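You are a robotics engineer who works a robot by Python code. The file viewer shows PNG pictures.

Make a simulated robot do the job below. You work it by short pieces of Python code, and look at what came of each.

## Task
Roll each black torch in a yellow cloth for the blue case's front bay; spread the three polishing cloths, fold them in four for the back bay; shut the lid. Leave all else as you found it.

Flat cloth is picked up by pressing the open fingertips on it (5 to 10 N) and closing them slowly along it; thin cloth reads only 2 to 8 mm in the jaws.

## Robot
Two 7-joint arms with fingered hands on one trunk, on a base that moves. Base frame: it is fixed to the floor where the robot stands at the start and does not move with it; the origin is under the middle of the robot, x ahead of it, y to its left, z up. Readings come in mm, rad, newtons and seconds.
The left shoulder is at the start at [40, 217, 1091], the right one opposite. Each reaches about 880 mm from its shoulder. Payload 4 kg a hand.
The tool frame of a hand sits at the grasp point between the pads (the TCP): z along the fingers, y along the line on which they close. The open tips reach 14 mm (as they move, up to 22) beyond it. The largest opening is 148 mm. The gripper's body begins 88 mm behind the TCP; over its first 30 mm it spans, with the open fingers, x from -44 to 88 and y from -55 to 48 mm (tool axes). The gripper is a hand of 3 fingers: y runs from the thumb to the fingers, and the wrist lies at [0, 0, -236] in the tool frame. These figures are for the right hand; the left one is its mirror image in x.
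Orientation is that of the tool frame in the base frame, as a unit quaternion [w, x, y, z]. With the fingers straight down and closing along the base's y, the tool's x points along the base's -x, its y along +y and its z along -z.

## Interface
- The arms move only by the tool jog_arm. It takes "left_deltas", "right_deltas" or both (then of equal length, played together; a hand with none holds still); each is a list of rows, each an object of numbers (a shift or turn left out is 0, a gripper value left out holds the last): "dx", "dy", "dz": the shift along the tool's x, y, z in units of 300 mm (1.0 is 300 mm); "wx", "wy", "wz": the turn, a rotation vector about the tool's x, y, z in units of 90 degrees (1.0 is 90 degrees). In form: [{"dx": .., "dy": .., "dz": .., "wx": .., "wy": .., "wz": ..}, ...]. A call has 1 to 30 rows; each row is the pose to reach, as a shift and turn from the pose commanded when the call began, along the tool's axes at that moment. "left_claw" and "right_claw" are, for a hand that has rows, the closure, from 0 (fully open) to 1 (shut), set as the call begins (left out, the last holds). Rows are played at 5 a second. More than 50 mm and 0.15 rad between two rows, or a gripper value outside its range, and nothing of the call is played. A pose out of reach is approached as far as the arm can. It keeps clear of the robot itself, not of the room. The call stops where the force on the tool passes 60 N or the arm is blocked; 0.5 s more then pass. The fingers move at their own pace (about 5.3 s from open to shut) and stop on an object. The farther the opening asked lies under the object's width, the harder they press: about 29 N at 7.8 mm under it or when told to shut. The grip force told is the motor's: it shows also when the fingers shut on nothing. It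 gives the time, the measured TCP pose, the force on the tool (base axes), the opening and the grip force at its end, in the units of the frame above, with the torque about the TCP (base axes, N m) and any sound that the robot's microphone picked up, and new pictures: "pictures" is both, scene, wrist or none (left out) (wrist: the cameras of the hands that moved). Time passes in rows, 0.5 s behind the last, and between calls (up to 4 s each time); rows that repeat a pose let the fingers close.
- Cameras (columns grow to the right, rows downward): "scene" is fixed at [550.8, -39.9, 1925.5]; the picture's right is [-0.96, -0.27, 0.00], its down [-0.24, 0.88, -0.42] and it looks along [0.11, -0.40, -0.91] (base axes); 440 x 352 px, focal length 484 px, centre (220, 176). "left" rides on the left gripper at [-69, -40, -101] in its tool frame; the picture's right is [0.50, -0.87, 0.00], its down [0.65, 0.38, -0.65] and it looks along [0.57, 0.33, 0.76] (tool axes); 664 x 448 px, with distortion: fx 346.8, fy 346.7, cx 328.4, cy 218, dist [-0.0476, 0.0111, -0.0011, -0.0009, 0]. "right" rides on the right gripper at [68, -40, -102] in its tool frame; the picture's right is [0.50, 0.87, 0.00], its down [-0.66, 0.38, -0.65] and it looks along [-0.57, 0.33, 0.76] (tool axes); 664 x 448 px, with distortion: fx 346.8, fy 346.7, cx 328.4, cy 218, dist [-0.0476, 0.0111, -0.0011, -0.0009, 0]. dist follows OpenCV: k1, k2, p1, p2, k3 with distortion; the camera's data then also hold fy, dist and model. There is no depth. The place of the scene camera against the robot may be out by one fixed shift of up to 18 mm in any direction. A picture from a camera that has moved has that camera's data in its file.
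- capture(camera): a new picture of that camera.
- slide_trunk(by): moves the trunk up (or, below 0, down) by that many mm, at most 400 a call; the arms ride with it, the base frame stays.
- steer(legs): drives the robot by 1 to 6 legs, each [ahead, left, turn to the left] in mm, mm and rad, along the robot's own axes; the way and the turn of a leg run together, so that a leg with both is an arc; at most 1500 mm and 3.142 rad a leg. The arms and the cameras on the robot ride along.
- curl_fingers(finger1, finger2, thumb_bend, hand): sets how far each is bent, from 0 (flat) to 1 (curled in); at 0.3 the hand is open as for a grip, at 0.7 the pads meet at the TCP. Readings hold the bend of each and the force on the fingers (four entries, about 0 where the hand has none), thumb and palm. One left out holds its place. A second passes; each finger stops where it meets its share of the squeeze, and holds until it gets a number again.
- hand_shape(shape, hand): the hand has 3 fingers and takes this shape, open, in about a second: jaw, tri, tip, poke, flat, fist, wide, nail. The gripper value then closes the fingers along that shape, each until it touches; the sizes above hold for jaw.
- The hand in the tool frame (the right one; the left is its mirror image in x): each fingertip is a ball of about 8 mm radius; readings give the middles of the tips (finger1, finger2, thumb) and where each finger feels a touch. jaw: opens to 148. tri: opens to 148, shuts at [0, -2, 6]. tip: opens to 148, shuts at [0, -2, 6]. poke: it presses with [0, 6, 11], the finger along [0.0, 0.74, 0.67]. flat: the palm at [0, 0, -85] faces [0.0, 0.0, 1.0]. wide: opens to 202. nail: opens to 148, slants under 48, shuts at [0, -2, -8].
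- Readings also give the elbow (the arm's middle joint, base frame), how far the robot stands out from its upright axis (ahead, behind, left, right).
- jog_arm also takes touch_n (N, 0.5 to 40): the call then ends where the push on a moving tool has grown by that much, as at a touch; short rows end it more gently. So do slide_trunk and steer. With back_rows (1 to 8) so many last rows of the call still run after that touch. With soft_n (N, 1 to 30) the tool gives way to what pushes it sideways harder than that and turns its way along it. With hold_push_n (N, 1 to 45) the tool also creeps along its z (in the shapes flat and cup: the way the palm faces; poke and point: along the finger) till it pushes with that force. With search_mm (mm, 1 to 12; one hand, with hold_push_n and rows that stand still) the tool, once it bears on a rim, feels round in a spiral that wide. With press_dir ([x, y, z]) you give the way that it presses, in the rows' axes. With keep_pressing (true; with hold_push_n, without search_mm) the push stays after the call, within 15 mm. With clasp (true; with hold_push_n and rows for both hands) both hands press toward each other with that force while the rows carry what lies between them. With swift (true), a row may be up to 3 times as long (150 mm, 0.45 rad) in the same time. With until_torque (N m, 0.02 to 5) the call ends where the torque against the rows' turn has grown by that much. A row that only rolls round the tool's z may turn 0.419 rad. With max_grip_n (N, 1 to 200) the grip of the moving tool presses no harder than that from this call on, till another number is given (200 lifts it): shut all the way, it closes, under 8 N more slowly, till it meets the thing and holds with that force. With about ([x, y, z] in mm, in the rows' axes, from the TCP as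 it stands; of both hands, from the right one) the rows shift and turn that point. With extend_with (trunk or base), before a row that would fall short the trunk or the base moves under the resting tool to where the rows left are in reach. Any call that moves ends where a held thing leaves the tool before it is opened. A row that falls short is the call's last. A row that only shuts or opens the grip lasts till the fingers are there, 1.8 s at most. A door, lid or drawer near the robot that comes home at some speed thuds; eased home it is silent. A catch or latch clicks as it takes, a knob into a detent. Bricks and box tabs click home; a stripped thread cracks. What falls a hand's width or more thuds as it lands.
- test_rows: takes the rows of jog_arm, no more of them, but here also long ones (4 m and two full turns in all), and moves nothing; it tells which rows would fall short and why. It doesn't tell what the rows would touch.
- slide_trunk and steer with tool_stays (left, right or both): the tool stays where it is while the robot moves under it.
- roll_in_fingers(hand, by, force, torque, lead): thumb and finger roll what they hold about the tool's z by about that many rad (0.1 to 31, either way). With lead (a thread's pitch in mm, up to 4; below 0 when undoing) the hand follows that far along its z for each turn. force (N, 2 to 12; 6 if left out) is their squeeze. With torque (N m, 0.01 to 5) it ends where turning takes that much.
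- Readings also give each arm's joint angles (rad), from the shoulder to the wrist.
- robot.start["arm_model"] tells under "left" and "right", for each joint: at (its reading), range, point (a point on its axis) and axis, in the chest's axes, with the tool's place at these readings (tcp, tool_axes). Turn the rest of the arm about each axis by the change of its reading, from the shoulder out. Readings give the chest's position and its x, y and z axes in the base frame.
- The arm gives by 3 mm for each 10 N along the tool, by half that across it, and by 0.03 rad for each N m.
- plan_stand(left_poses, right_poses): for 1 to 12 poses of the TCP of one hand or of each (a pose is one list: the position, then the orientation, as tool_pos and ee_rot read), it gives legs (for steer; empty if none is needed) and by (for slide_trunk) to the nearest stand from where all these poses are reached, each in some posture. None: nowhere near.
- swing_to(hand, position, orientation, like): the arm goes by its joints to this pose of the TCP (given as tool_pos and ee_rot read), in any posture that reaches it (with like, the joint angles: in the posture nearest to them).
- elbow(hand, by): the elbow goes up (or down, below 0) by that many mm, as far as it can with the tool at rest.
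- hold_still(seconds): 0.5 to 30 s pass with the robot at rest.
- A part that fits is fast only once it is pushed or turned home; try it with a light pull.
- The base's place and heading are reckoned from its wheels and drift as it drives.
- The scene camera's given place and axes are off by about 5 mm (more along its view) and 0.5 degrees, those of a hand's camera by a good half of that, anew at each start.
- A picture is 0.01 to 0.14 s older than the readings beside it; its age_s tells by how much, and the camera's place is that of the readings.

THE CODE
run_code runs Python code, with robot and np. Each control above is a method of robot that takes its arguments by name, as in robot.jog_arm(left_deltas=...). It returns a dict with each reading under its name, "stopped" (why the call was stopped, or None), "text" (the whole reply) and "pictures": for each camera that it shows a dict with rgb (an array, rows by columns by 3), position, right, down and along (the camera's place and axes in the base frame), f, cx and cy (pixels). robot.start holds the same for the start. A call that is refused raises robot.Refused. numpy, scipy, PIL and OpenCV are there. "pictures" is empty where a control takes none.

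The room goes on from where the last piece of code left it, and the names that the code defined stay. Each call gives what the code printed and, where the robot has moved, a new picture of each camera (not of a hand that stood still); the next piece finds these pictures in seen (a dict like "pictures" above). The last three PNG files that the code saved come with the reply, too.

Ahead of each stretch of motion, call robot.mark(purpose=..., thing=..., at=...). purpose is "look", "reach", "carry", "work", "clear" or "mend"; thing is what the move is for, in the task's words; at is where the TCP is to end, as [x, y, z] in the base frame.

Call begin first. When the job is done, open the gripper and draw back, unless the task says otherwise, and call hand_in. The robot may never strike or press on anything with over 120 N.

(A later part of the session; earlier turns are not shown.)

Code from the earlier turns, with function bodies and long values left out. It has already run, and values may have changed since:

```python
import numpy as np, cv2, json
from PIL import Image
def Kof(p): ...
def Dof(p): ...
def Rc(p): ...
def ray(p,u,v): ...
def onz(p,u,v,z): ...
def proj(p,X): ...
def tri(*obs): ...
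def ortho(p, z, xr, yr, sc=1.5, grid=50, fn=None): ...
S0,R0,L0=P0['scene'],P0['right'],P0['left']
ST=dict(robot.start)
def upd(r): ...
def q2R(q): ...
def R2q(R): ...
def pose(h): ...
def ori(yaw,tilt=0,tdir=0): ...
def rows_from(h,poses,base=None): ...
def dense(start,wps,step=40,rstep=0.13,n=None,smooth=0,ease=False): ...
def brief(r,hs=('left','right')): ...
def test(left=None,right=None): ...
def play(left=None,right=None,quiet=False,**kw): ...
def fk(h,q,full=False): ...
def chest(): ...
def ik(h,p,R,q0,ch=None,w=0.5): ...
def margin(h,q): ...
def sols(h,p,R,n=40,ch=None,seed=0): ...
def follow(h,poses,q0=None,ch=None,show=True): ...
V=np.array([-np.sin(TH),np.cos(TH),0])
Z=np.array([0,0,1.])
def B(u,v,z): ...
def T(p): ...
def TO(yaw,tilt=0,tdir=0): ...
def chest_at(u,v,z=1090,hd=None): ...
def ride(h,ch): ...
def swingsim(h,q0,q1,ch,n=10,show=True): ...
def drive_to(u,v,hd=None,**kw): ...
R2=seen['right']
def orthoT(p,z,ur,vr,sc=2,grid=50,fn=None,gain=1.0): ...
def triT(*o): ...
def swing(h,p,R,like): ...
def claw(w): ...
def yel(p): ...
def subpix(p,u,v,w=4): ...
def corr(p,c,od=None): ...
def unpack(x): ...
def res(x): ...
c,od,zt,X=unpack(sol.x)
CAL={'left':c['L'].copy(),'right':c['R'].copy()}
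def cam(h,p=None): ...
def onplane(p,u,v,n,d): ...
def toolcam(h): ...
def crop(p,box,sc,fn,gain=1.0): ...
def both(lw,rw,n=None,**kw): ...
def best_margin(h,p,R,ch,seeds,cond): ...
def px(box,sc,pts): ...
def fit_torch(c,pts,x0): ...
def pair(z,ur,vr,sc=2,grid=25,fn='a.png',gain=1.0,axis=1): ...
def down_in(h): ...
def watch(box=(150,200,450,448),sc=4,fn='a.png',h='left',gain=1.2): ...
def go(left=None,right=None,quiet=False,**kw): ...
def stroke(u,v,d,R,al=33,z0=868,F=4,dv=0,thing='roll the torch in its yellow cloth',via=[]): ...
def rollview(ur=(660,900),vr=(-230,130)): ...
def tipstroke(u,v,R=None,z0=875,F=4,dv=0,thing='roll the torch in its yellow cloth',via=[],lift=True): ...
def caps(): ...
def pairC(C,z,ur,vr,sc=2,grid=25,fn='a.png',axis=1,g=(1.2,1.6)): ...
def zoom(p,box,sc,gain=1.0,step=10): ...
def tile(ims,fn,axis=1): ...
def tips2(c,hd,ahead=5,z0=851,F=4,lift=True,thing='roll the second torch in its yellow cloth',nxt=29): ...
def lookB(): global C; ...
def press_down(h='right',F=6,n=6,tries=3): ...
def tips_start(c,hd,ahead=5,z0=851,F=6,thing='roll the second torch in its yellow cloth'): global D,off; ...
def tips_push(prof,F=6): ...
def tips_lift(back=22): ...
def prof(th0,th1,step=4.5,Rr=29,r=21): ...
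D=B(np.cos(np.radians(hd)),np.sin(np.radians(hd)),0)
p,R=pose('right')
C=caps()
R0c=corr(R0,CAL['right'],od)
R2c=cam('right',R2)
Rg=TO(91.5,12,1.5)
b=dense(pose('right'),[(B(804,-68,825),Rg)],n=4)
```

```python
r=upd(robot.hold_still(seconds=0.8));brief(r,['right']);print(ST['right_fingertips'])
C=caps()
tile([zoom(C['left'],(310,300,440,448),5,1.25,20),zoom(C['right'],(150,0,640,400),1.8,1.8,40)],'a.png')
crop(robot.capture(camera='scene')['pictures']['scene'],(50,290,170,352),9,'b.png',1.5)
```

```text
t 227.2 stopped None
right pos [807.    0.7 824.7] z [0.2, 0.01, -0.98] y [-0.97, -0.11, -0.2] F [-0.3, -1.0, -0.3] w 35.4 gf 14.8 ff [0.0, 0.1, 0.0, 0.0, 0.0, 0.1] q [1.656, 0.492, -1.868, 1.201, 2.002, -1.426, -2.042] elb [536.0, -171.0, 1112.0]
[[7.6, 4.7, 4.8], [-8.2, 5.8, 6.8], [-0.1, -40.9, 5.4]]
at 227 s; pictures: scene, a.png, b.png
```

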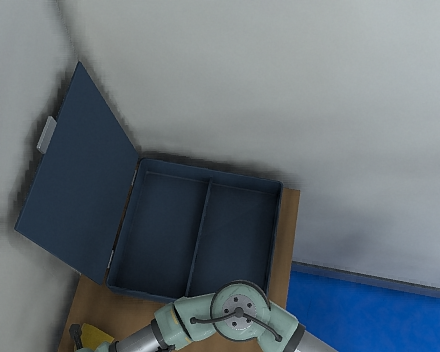

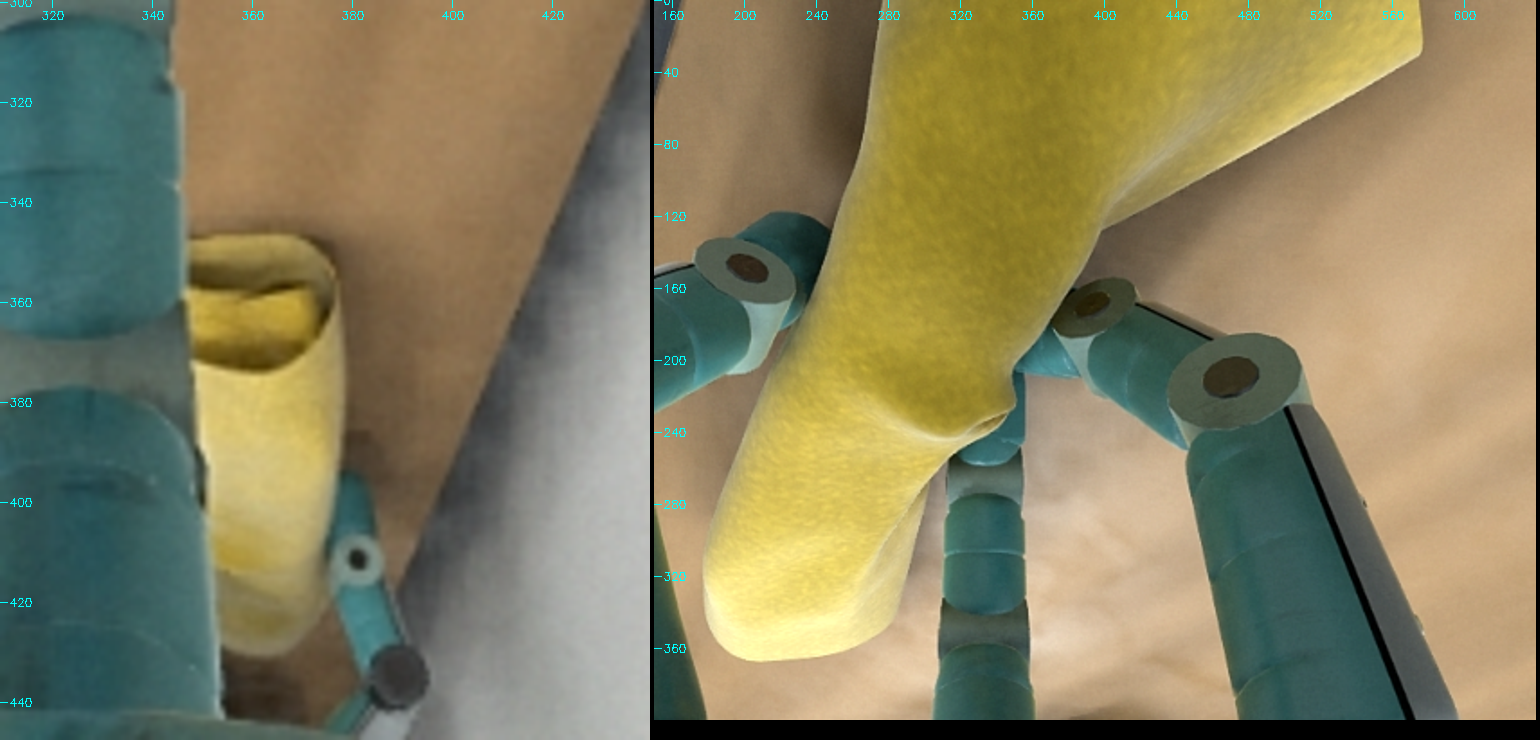

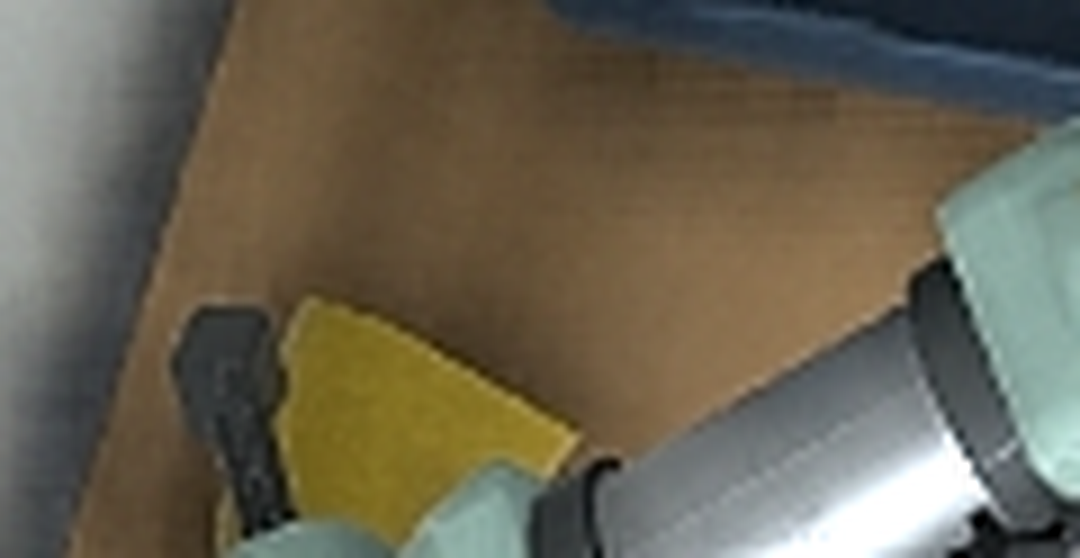

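```python
p,R=pose('right')
b=dense((p,R),[(p+Z*25,R),(p+Z*75+B(-20,-5,0),TO(91,6,1))],step=10,smooth=1)
robot.mark(purpose='carry',thing='first roll to the front bay',at=B(525,-423,830).tolist())
r=play(right=b)
C=caps();print(ST['right_fingertips'])
tile([zoom(C['left'],(280,300,440,448),5,1.25,20)],'a.png')
```

```text
t 229.2 stopped None
right pos [786.8  -6.6 899.8] z [0.11, 0.01, -0.99] y [-0.99, -0.09, -0.11] F [0.3, -0.5, -1.9] w 35.4 gf 14.4 ff [0.0, 0.1, 0.0, 0.0, 0.2, 0.0] q [1.803, 0.501, -1.881, 1.19, 2.26, -1.639, -2.007] elb [529.0, -174.0, 1159.0]
  > right joints allow a turn about the tool's z of: [5.411, -1.047]
[[8.0, 6.2, 5.3], [-8.2, 5.8, 6.8], [-0.1, -40.9, 5.4]]
at 229 s; pictures: scene, right, a.png
```

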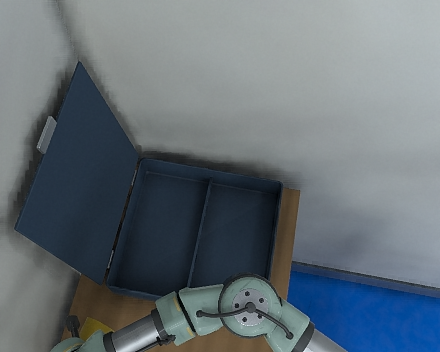

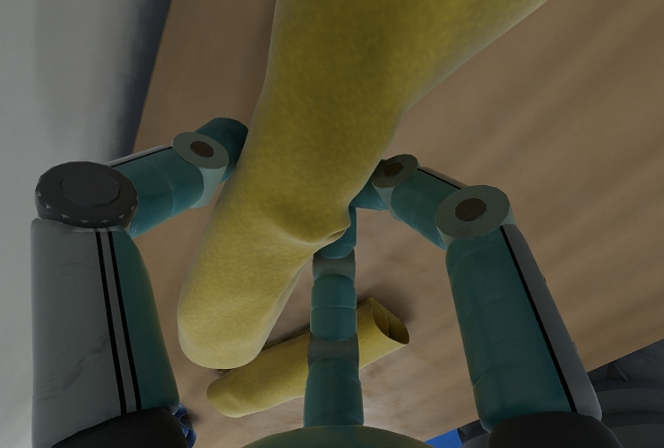

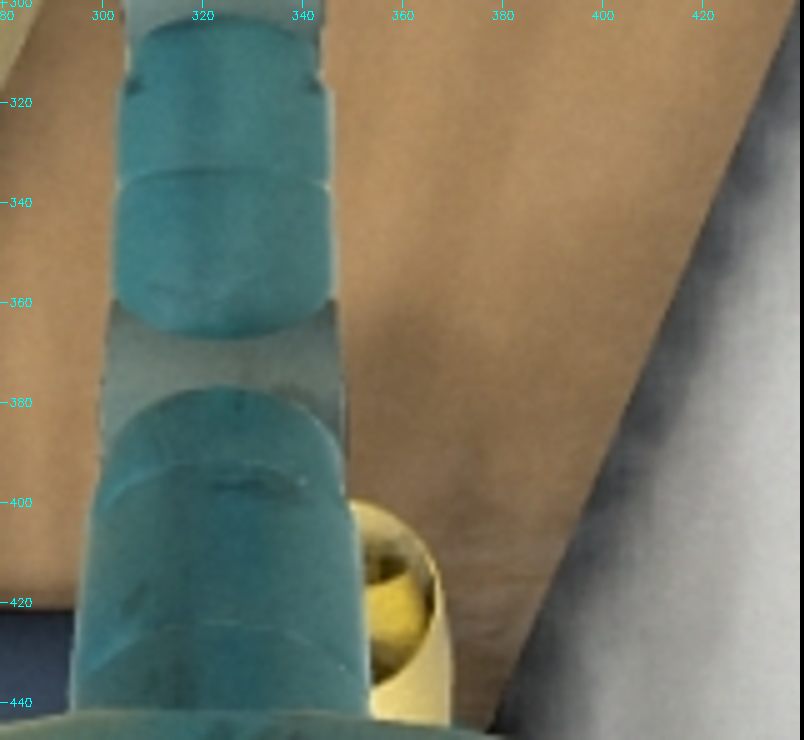

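```python
b=dense(pose('right'),[(B(700,-160,938),TO(90,2)),(B(580,-400,940),TO(90,0)),(B(552,-423,905),TO(90,0))],step=30,smooth=2,ease=True)
r=test(right=b+[(B(520,-423,829),TO(90,4,180))])
r=play(right=b)
C=caps()
tile([orthoT(C['right'],868,(440,720),(-600,-220),2,25,None,2.)],'a.png')
crop(robot.capture(camera='scene')['pictures']['scene'],(150,150,330,340),5,'b.png',1.6)
```

```text
every row is in reach
right fingertips at the last pose, as now bent (base frame): [[550.0, -386.0, 826.0], [549.0, -370.0, 825.0], [596.0, -374.0, 821.0]]
t 234.5 stopped None
right pos [ 587.3 -374.8  905.7] z [-0.0, -0.0, -1.0] y [-1.0, -0.09, 0.0] F [0.4, -0.1, -1.2] w 35.4 gf 14.1 ff [0.0, 0.1, 0.0, 0.0, 0.1, 0.0] q [2.019, 1.398, -1.937, 1.524, 2.314, -2.028, -2.356] elb [306.0, -398.0, 1120.0]
  > right joints allow a turn about the tool's z of: [5.411, -0.698]
at 235 s; pictures: scene, right, a.png, b.png
```

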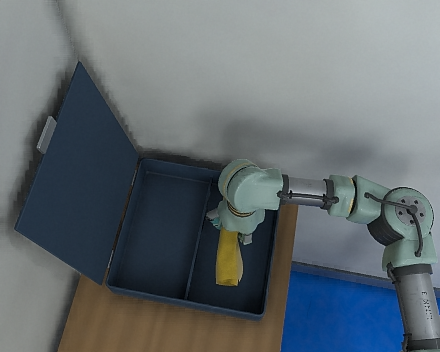

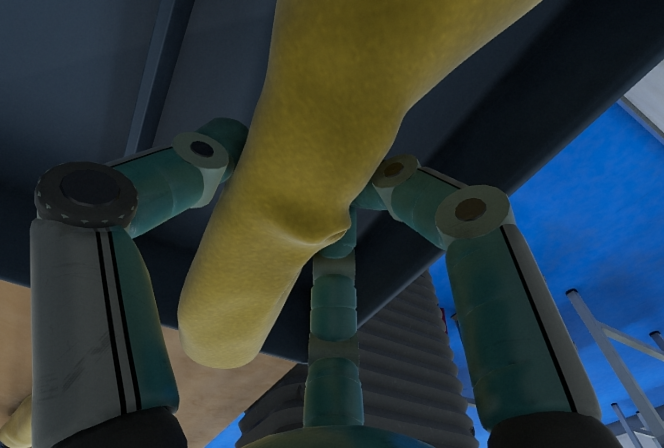

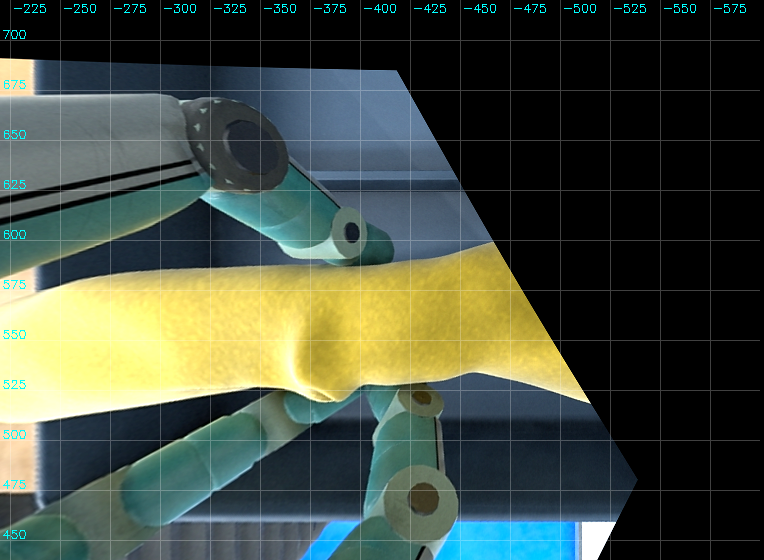

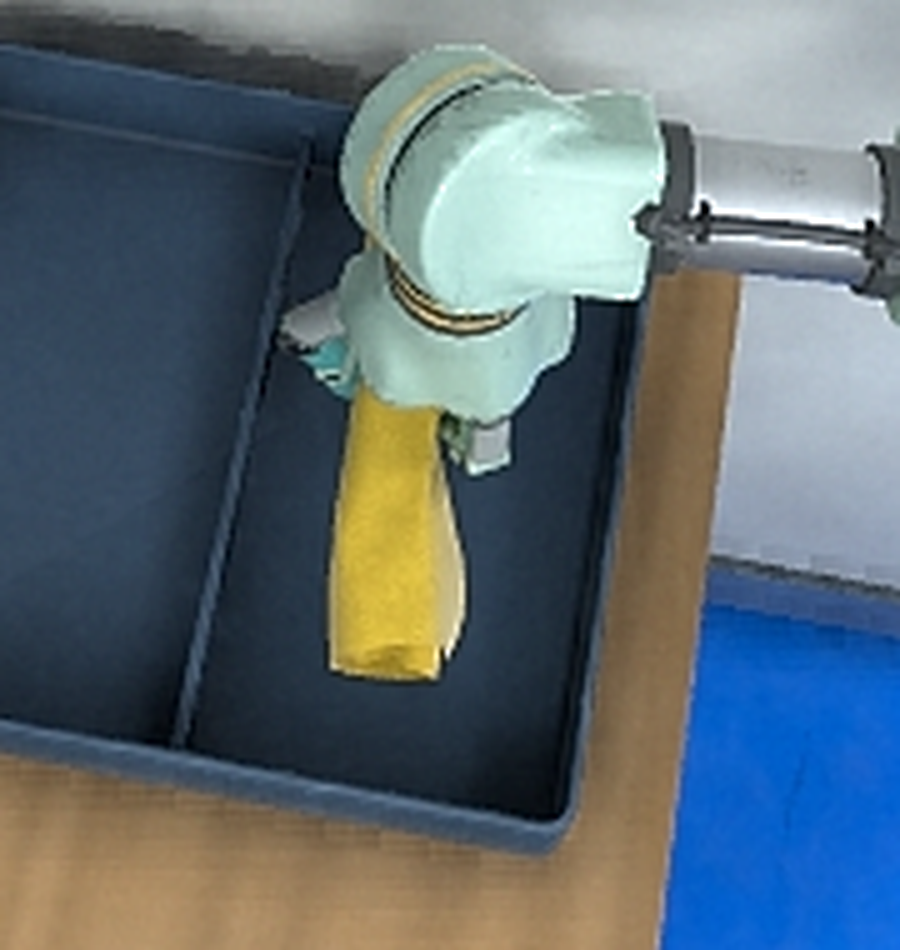

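```python
Rk=TO(90,4,180)
b=dense(pose('right'),[(B(566,-421,870),TO(90,0)),(B(556,-421,845),TO(90,2,180)),(B(535,-421,833),Rk),(B(517,-421,829),Rk)],step=9,smooth=1)
robot.mark(purpose='carry',thing='first roll into the front bay',at=b[-1][0].tolist())
r=play(right=b)
crop(robot.capture(camera='scene')['pictures']['scene'],(150,150,330,340),5,'b.png',1.6)
```

```text
t 237.4 stopped None
right pos [ 552.5 -375.1  830.9] z [-0.07, -0.01, -1.0] y [-0.99, -0.09, 0.07] F [2.8, -0.7, 2.4] w 35.9 gf 13.9 ff [0.1, 0.1, 0.1, 0.1, 0.1, 0.0] q [1.894, 1.461, -2.011, 1.609, 2.185, -1.833, -2.429] elb [288.0, -405.0, 1101.0]
  > right joints allow a turn about the tool's z of: [5.411, -0.524]
at 237 s; pictures: scene, right, b.png
```

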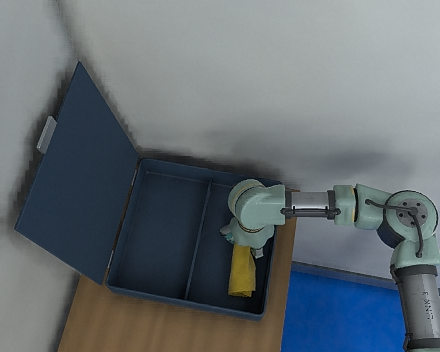

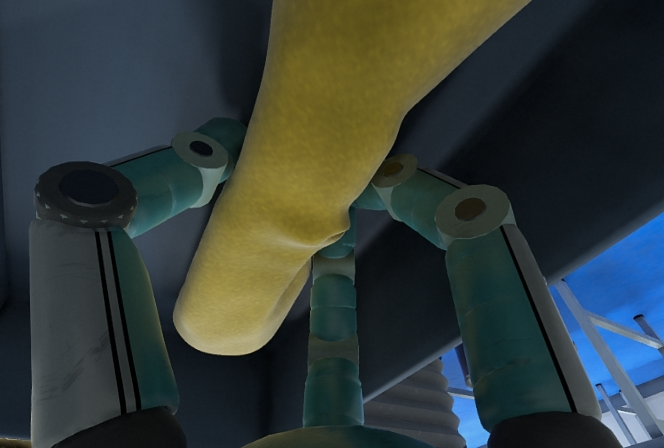

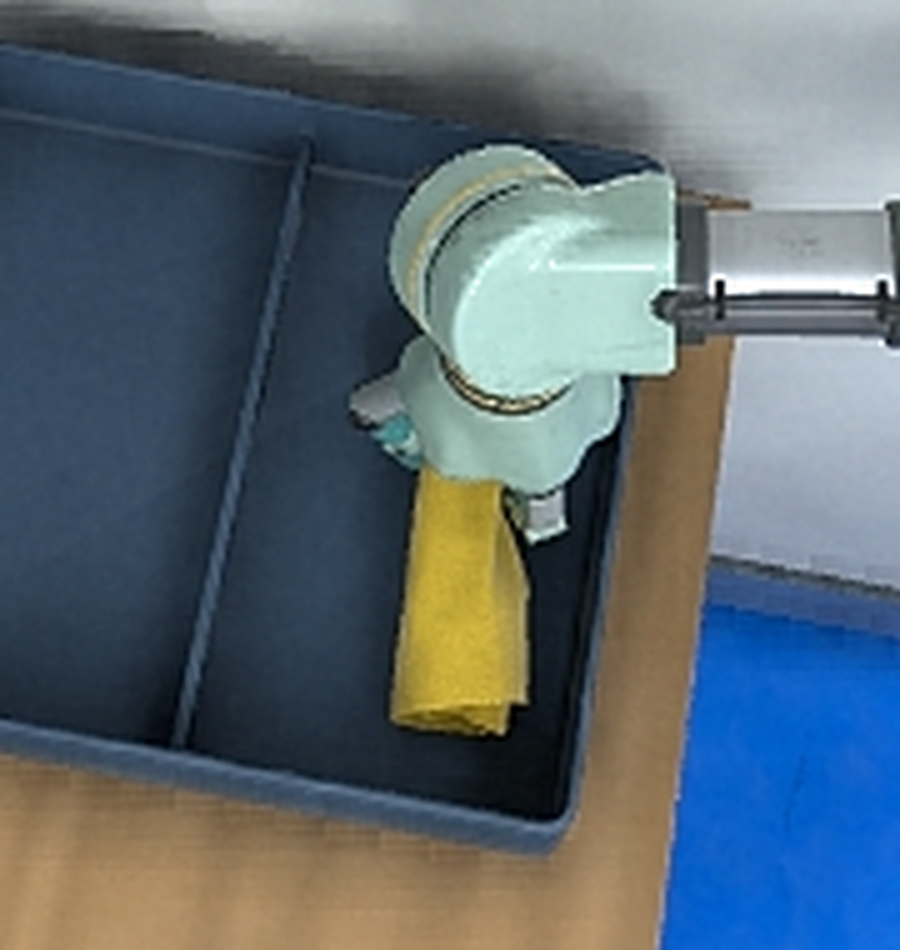

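```python
p,R=pose('right')
b=[(p+B(1*k,0,0.5*k),R) for k in range(1,9)]
b+=dense(b[-1],[(p+B(8,0,45),R),(B(545,-400,935),TO(90,5)),(B(590,-180,960),TO(86,25,-4))],step=24,smooth=1)
robot.mark(purpose='clear',thing='first roll',at=b[-1][0].tolist())
r=go(right=b,right_claw=claw(96),max_grip_n=200)
crop(robot.capture(camera='scene')['pictures']['scene'],(150,150,330,340),5,'b.png',1.6)
```

```text
t 242.6 stopped None
right pos [ 602.7 -129.5  959.4] z [0.42, 0.01, -0.91] y [-0.91, -0.01, -0.42] F [0.4, -0.7, -0.8] w 97.0 gf 0.0 ff [0.0, 0.0, 0.0, 0.1, 0.0, 0.1] q [2.107, 1.213, -1.888, 2.29, 1.944, -1.681, -1.482] elb [355.0, -371.0, 1162.0]
  > right joints allow a turn about the tool's z of: [4.538, -1.571]
at 243 s; pictures: scene, right, b.png
```

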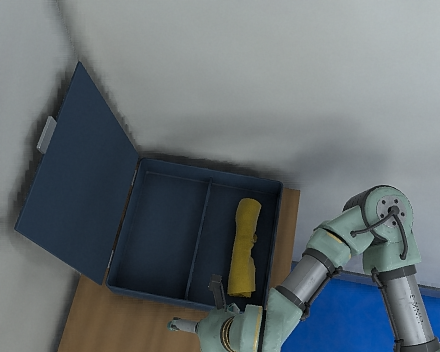

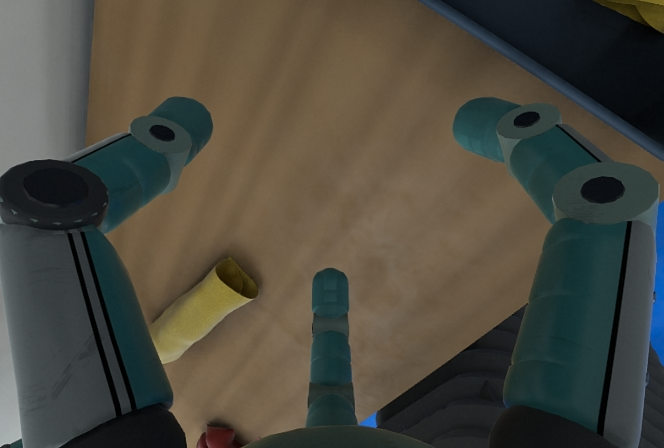

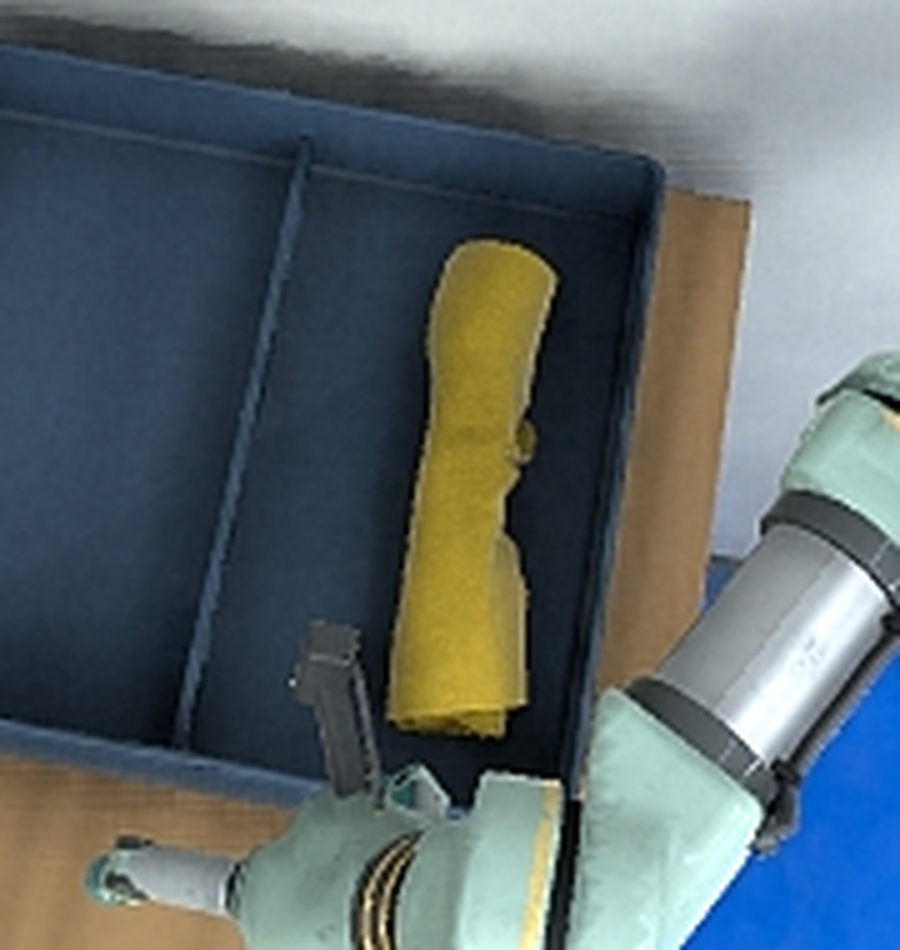

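```python
C=caps()
tile([zoom(C['right'],(140,240,280,370),6,2.2,20),zoom(C['left'],(210,200,330,380),4.5,1.2,20)],'a.png')
tile([orthoT(C['right'],822,(600,780),(20,340),3,25,None,1.8),orthoT(C['left'],835,(600,780),(20,340),3,25,None,1.1)],'b.png',0)
```

```text
at 243 s; pictures: a.png, b.png
```

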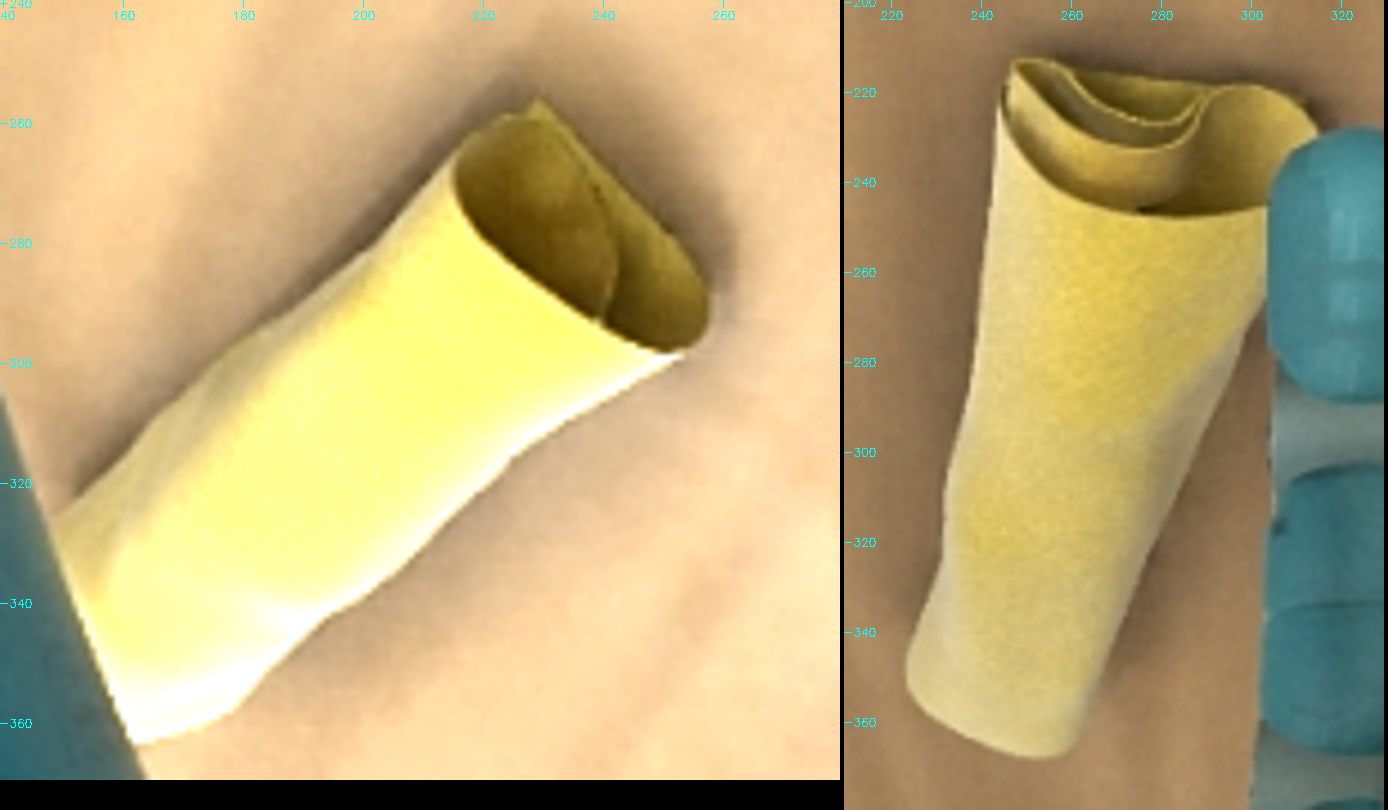

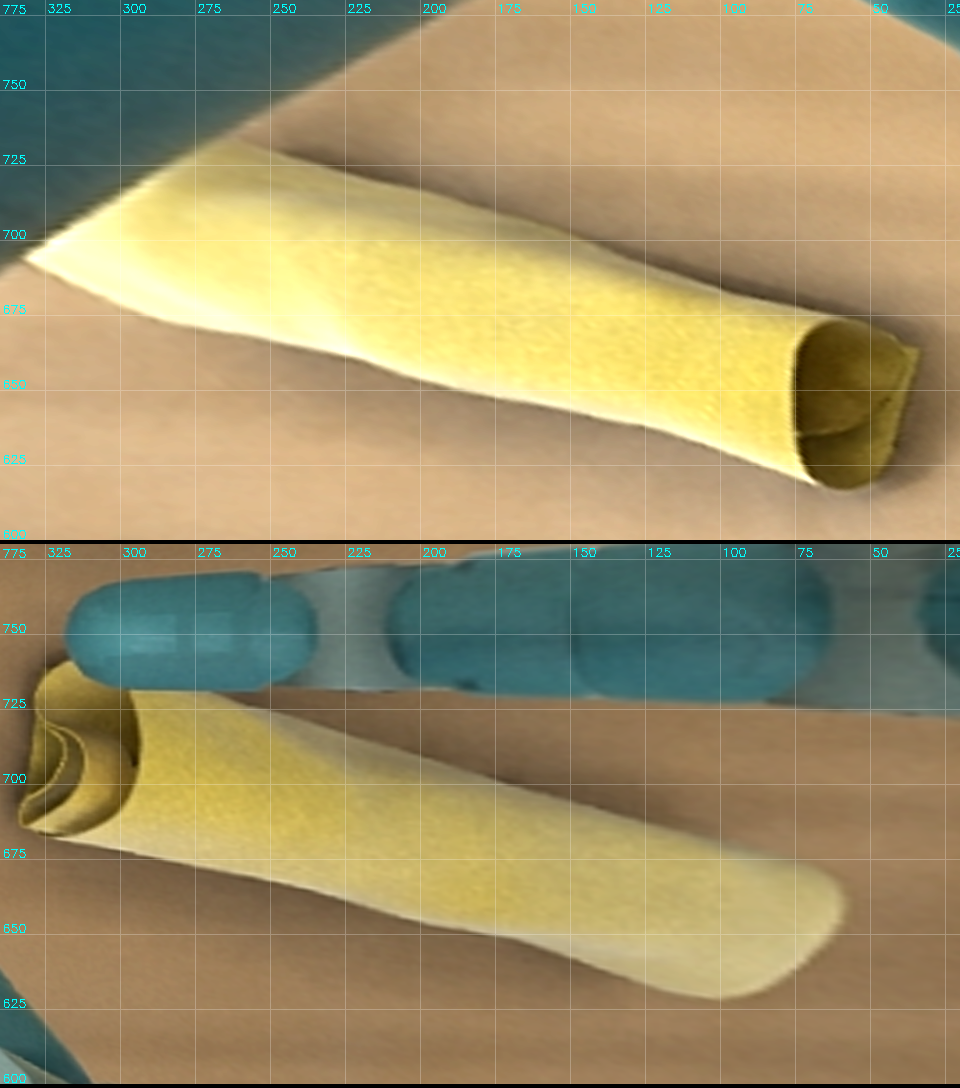

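```python
hd=-16;D=B(np.cos(np.radians(hd)),np.sin(np.radians(hd)),0);RgB=TO(90+hd,16,hd)
gB=B(676,165,823)-RgB.apply([0,-9.5,6]);gB[2]=826.5
b=dense(pose('right'),[(gB-D*12+Z*85-V*25,RgB),(gB-D*5+Z*45,RgB),(gB-D*4.5,RgB)],step=28,smooth=1,ease=True)
r=test(right=b)
robot.mark(purpose='reach',thing='second roll',at=b[-1][0].tolist())
r=go(right=b,right_claw=claw(104),max_grip_n=14);print(ST['right_bend'],ST['right_fingertips'])
```

```text
every row is in reach
right fingertips at the last pose, as now bent (base frame): [[611.0, 181.0, 812.0], [630.0, 277.0, 811.0], [699.0, 213.0, 835.0]]
t 247.3 stopped None
right pos [645.5 224.1 825.2] z [0.27, -0.05, -0.96] y [-0.94, 0.19, -0.28] F [-0.3, -0.8, -1.0] w 102.2 gf 0.0 ff [0.0, 0.1, 0.0, 0.0, 0.1, 0.1] q [1.761, 0.091, -1.943, 1.66, 1.894, -1.52, -0.824] elb [551.0, -26.0, 1149.0]
  > right joints allow a turn about the tool's z of: [4.189, -2.269]
[0.42, 0.42, 0.43] [[50.9, 30.2, 5.3], [-50.7, 30.1, 6.8], [0.0, -59.9, 6.5]]
at 247 s; pictures: scene, right
```

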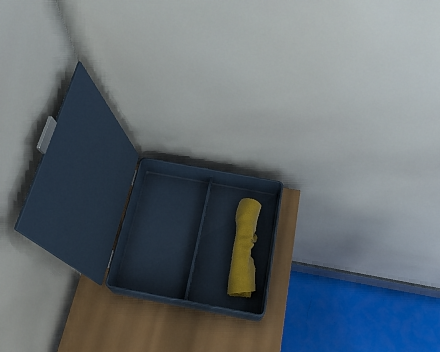

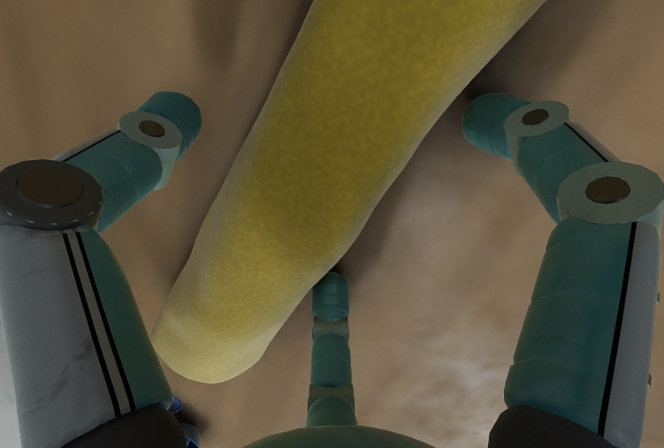

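```python
r=upd(robot.curl_fingers(finger1=0.57,finger2=0.57,thumb_bend=0.68,hand='right'));brief(r,['right']);print(ST['right_bend'],ST['right_fingertips'])
r=upd(robot.hold_still(seconds=1.0));brief(r,['right']);print(ST['right_bend'],ST['right_fingertips'])
C=caps()
tile([zoom(C['left'],(200,190,340,440),3.2,1.25,20),zoom(C['right'],(130,0,640,420),1.8,1.8,40)],'a.png')
```

```text
t 248.6 stopped None
right pos [645.9 223.6 826. ] z [0.27, -0.05, -0.96] y [-0.94, 0.19, -0.28] F [0.4, -1.1, 0.0] w 41.1 gf 0.0 ff [0.0, 0.0, 0.0, 0.1, 0.2, 0.0] q [1.763, 0.093, -1.943, 1.66, 1.895, -1.52, -0.826] elb [551.0, -27.0, 1150.0]
[0.55, 0.55, 0.63] [[29.9, 19.5, 6.5], [-30.2, 18.8, 5.6], [0.0, -28.3, 10.2]]
t 249.6 stopped None
right pos [646.  223.8 827. ] z [0.27, -0.05, -0.96] y [-0.94, 0.19, -0.28] F [1.0, -0.9, 1.9] w 40.3 gf 0.2 ff [0.1, 0.1, 0.1, 0.0, 0.6, 0.1] q [1.763, 0.093, -1.943, 1.66, 1.895, -1.52, -0.826] elb [551.0, -27.0, 1150.0]
[0.54, 0.53, 0.64] [[29.0, 23.9, 7.1], [-29.8, 25.2, 6.0], [-0.4, -22.2, 8.3]]
at 250 s; pictures: scene, right, a.png
```

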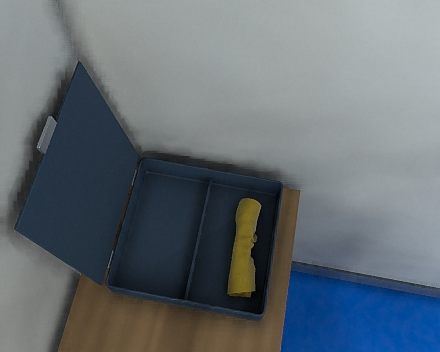

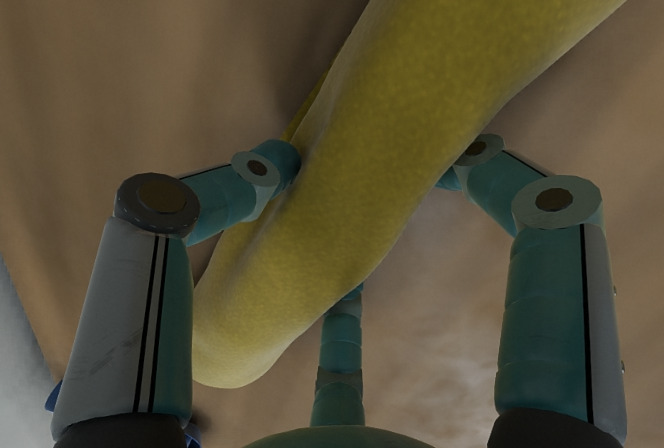

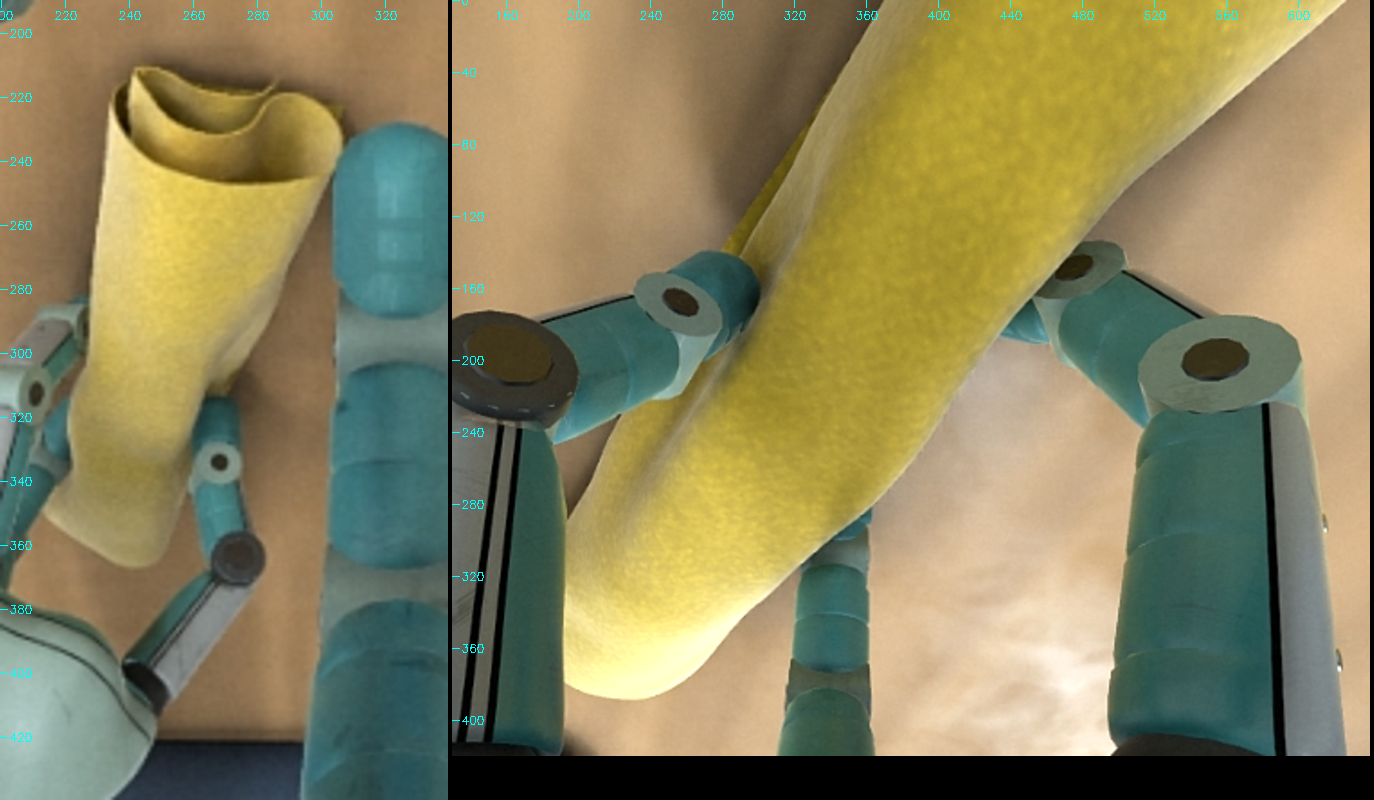

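```python
p,R=pose('right')
b=dense((p,R),[(p+Z*25,R),(p+Z*75+B(-5,-25,0),TO(78,8,-12))],step=10,smooth=1)
robot.mark(purpose='carry',thing='second roll to the front bay',at=B(592,-420,830).tolist())
r=play(right=b)
C=caps();print(ST['right_fingertips'])
tile([zoom(C['left'],(180,250,340,448),4,1.25,20)],'a.png')
```

```text
t 252.0 stopped None
right pos [642.  198.6 901.3] z [0.14, -0.02, -0.99] y [-0.98, 0.12, -0.14] F [0.0, -0.7, -1.9] w 39.8 gf 0.6 ff [0.1, 0.0, 0.0, 0.0, 0.8, 0.0] q [1.869, 0.197, -1.841, 1.635, 2.194, -1.621, -1.051] elb [543.0, -65.0, 1190.0]
  > right joints allow a turn about the tool's z of: [4.712, -2.618]
[[29.4, 27.2, 6.3], [-30.3, 27.2, 6.8], [0.1, -19.2, 7.8]]
at 252 s; pictures: scene, right, a.png
```

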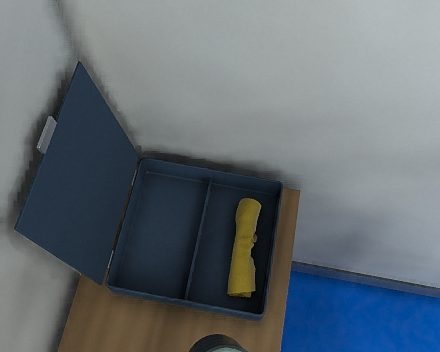

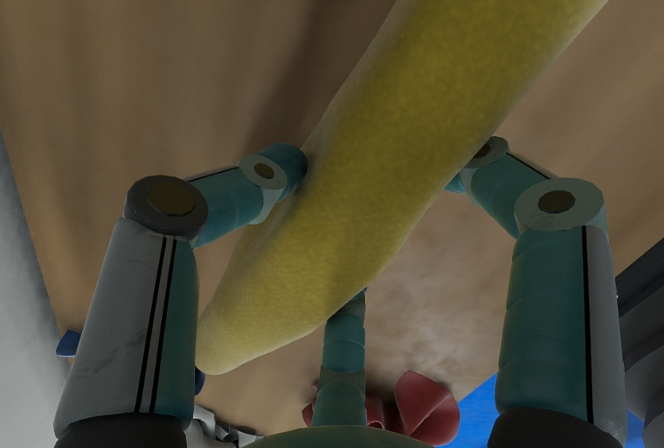

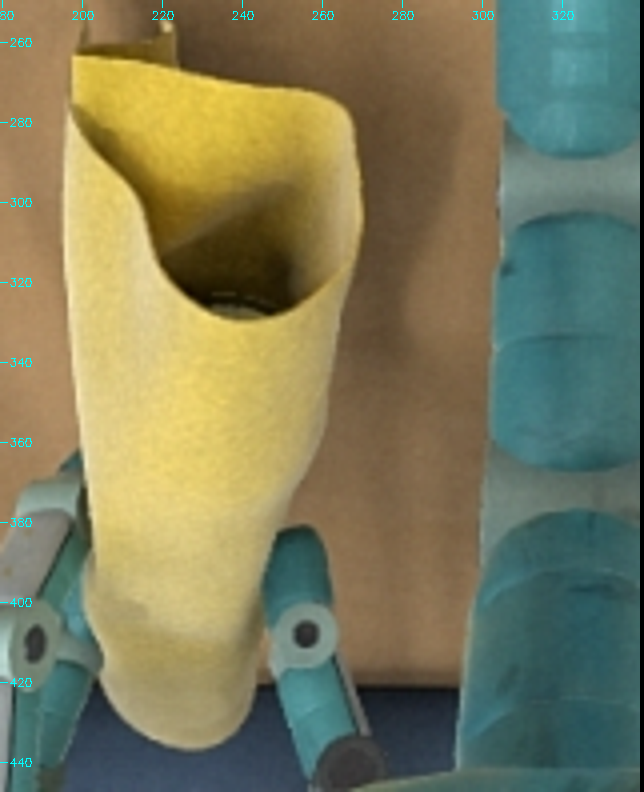

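```python
tile([zoom(C['left'],(150,190,310,400),5,1.25,20)],'a.png')
```

```text
at 252 s; pictures: a.png
```

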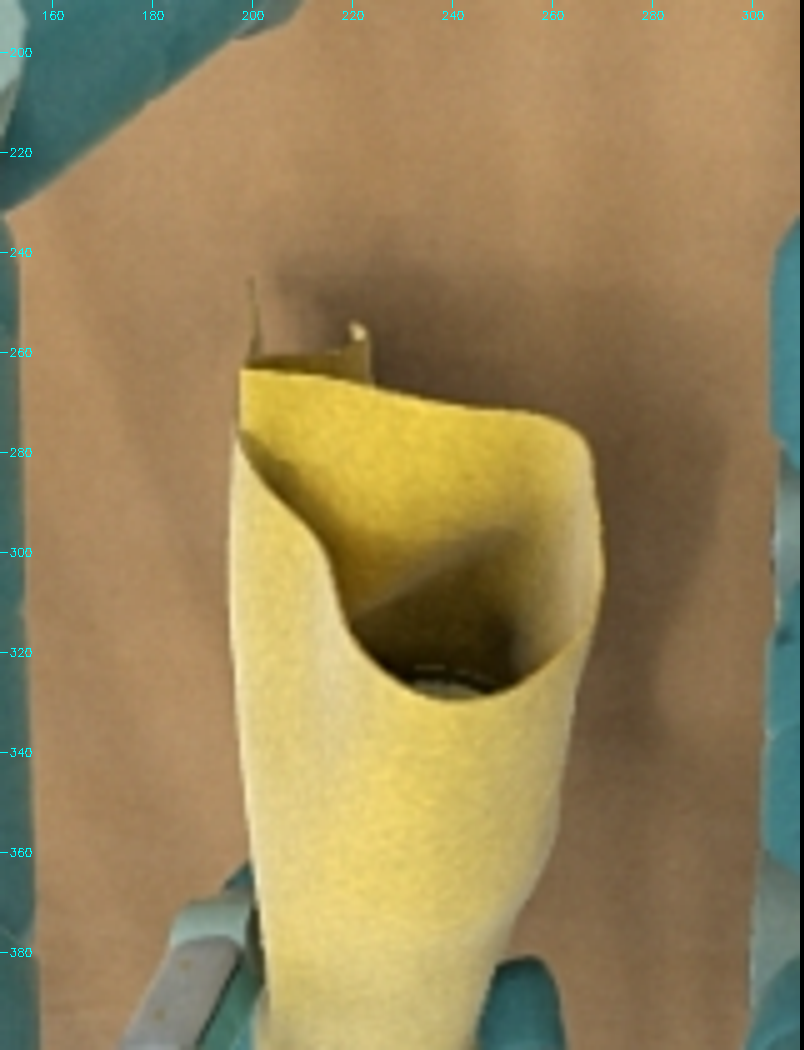

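```python
Rd=TO(90,17,0)
b=dense(pose('right'),[(B(795,150,888),Rd),(B(800,152,862),Rd)],step=24,smooth=1)
b+=dense(b[-1],[(B(794,152,843),Rd),(B(780,152,831),Rd),(B(765,152,827),Rd)],step=9,smooth=1)
r=test(right=b)
robot.mark(purpose='mend',thing='second roll',at=b[-1][0].tolist())
r=play(right=b)
C=caps();tile([zoom(C['left'],(250,190,420,420),4,1.25,20)],'a.png')
```

```text
every row is in reach
right fingertips at the last pose, as now bent (base frame): [[729.0, 185.0, 812.0], [723.0, 245.0, 812.0], [770.0, 219.0, 825.0]]
t 255.4 stopped None
right pos [750.3 216.3 829. ] z [0.3, 0.03, -0.95] y [-0.95, -0.08, -0.3] F [1.7, -0.4, 3.2] w 40.3 gf 1.0 ff [0.0, 0.0, 0.0, 0.0, 1.2, 0.0] q [1.635, 0.131, -1.803, 1.295, 1.836, -1.485, -1.492] elb [556.0, -40.0, 1108.0]
  > right joints allow a turn about the tool's z of: [4.887, -1.571]
at 255 s; pictures: scene, right, a.png
```

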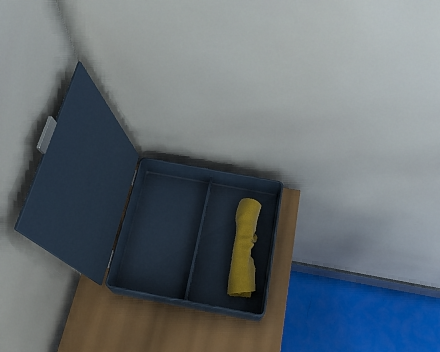

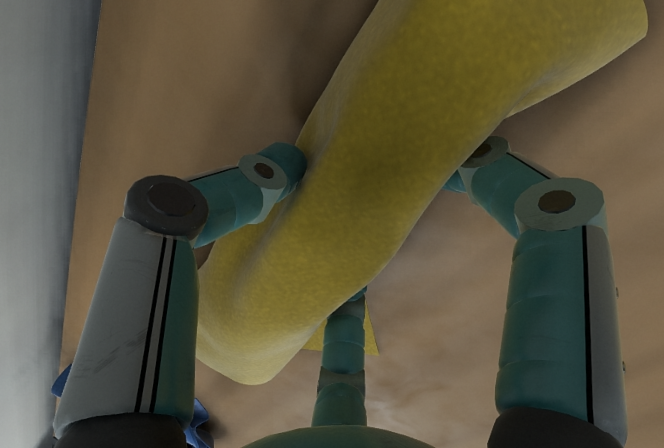

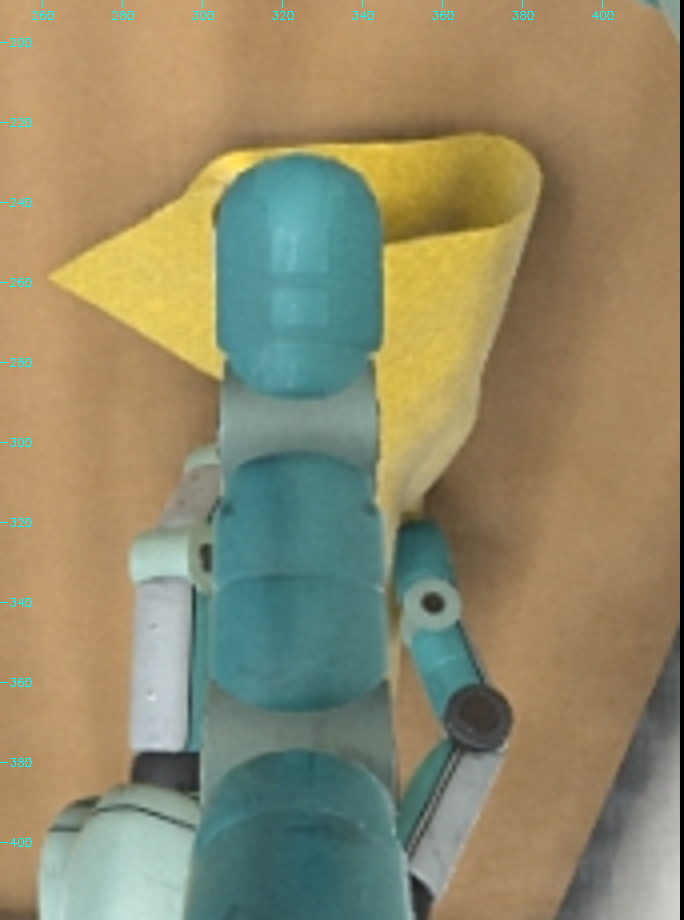

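```python
C=caps()
Image.fromarray(np.clip(C['left']['rgb']*1.2,0,255).astype(np.uint8)).resize((1328,896),Image.LANCZOS).save('a.png')
Image.fromarray(np.clip(C['right']['rgb']*1.5,0,255).astype(np.uint8)).resize((1328,896),Image.LANCZOS).save('b.png')
pairC(C,812,(620,880),(0,360),2.0,25,'c.png')
print(T(pose('right')[0]),T(pose('left')[0]))
```

```text
[766.  151.8 829. ] [745.  440.4 949.4]
at 255 s; pictures: a.png, b.png, c.png
```

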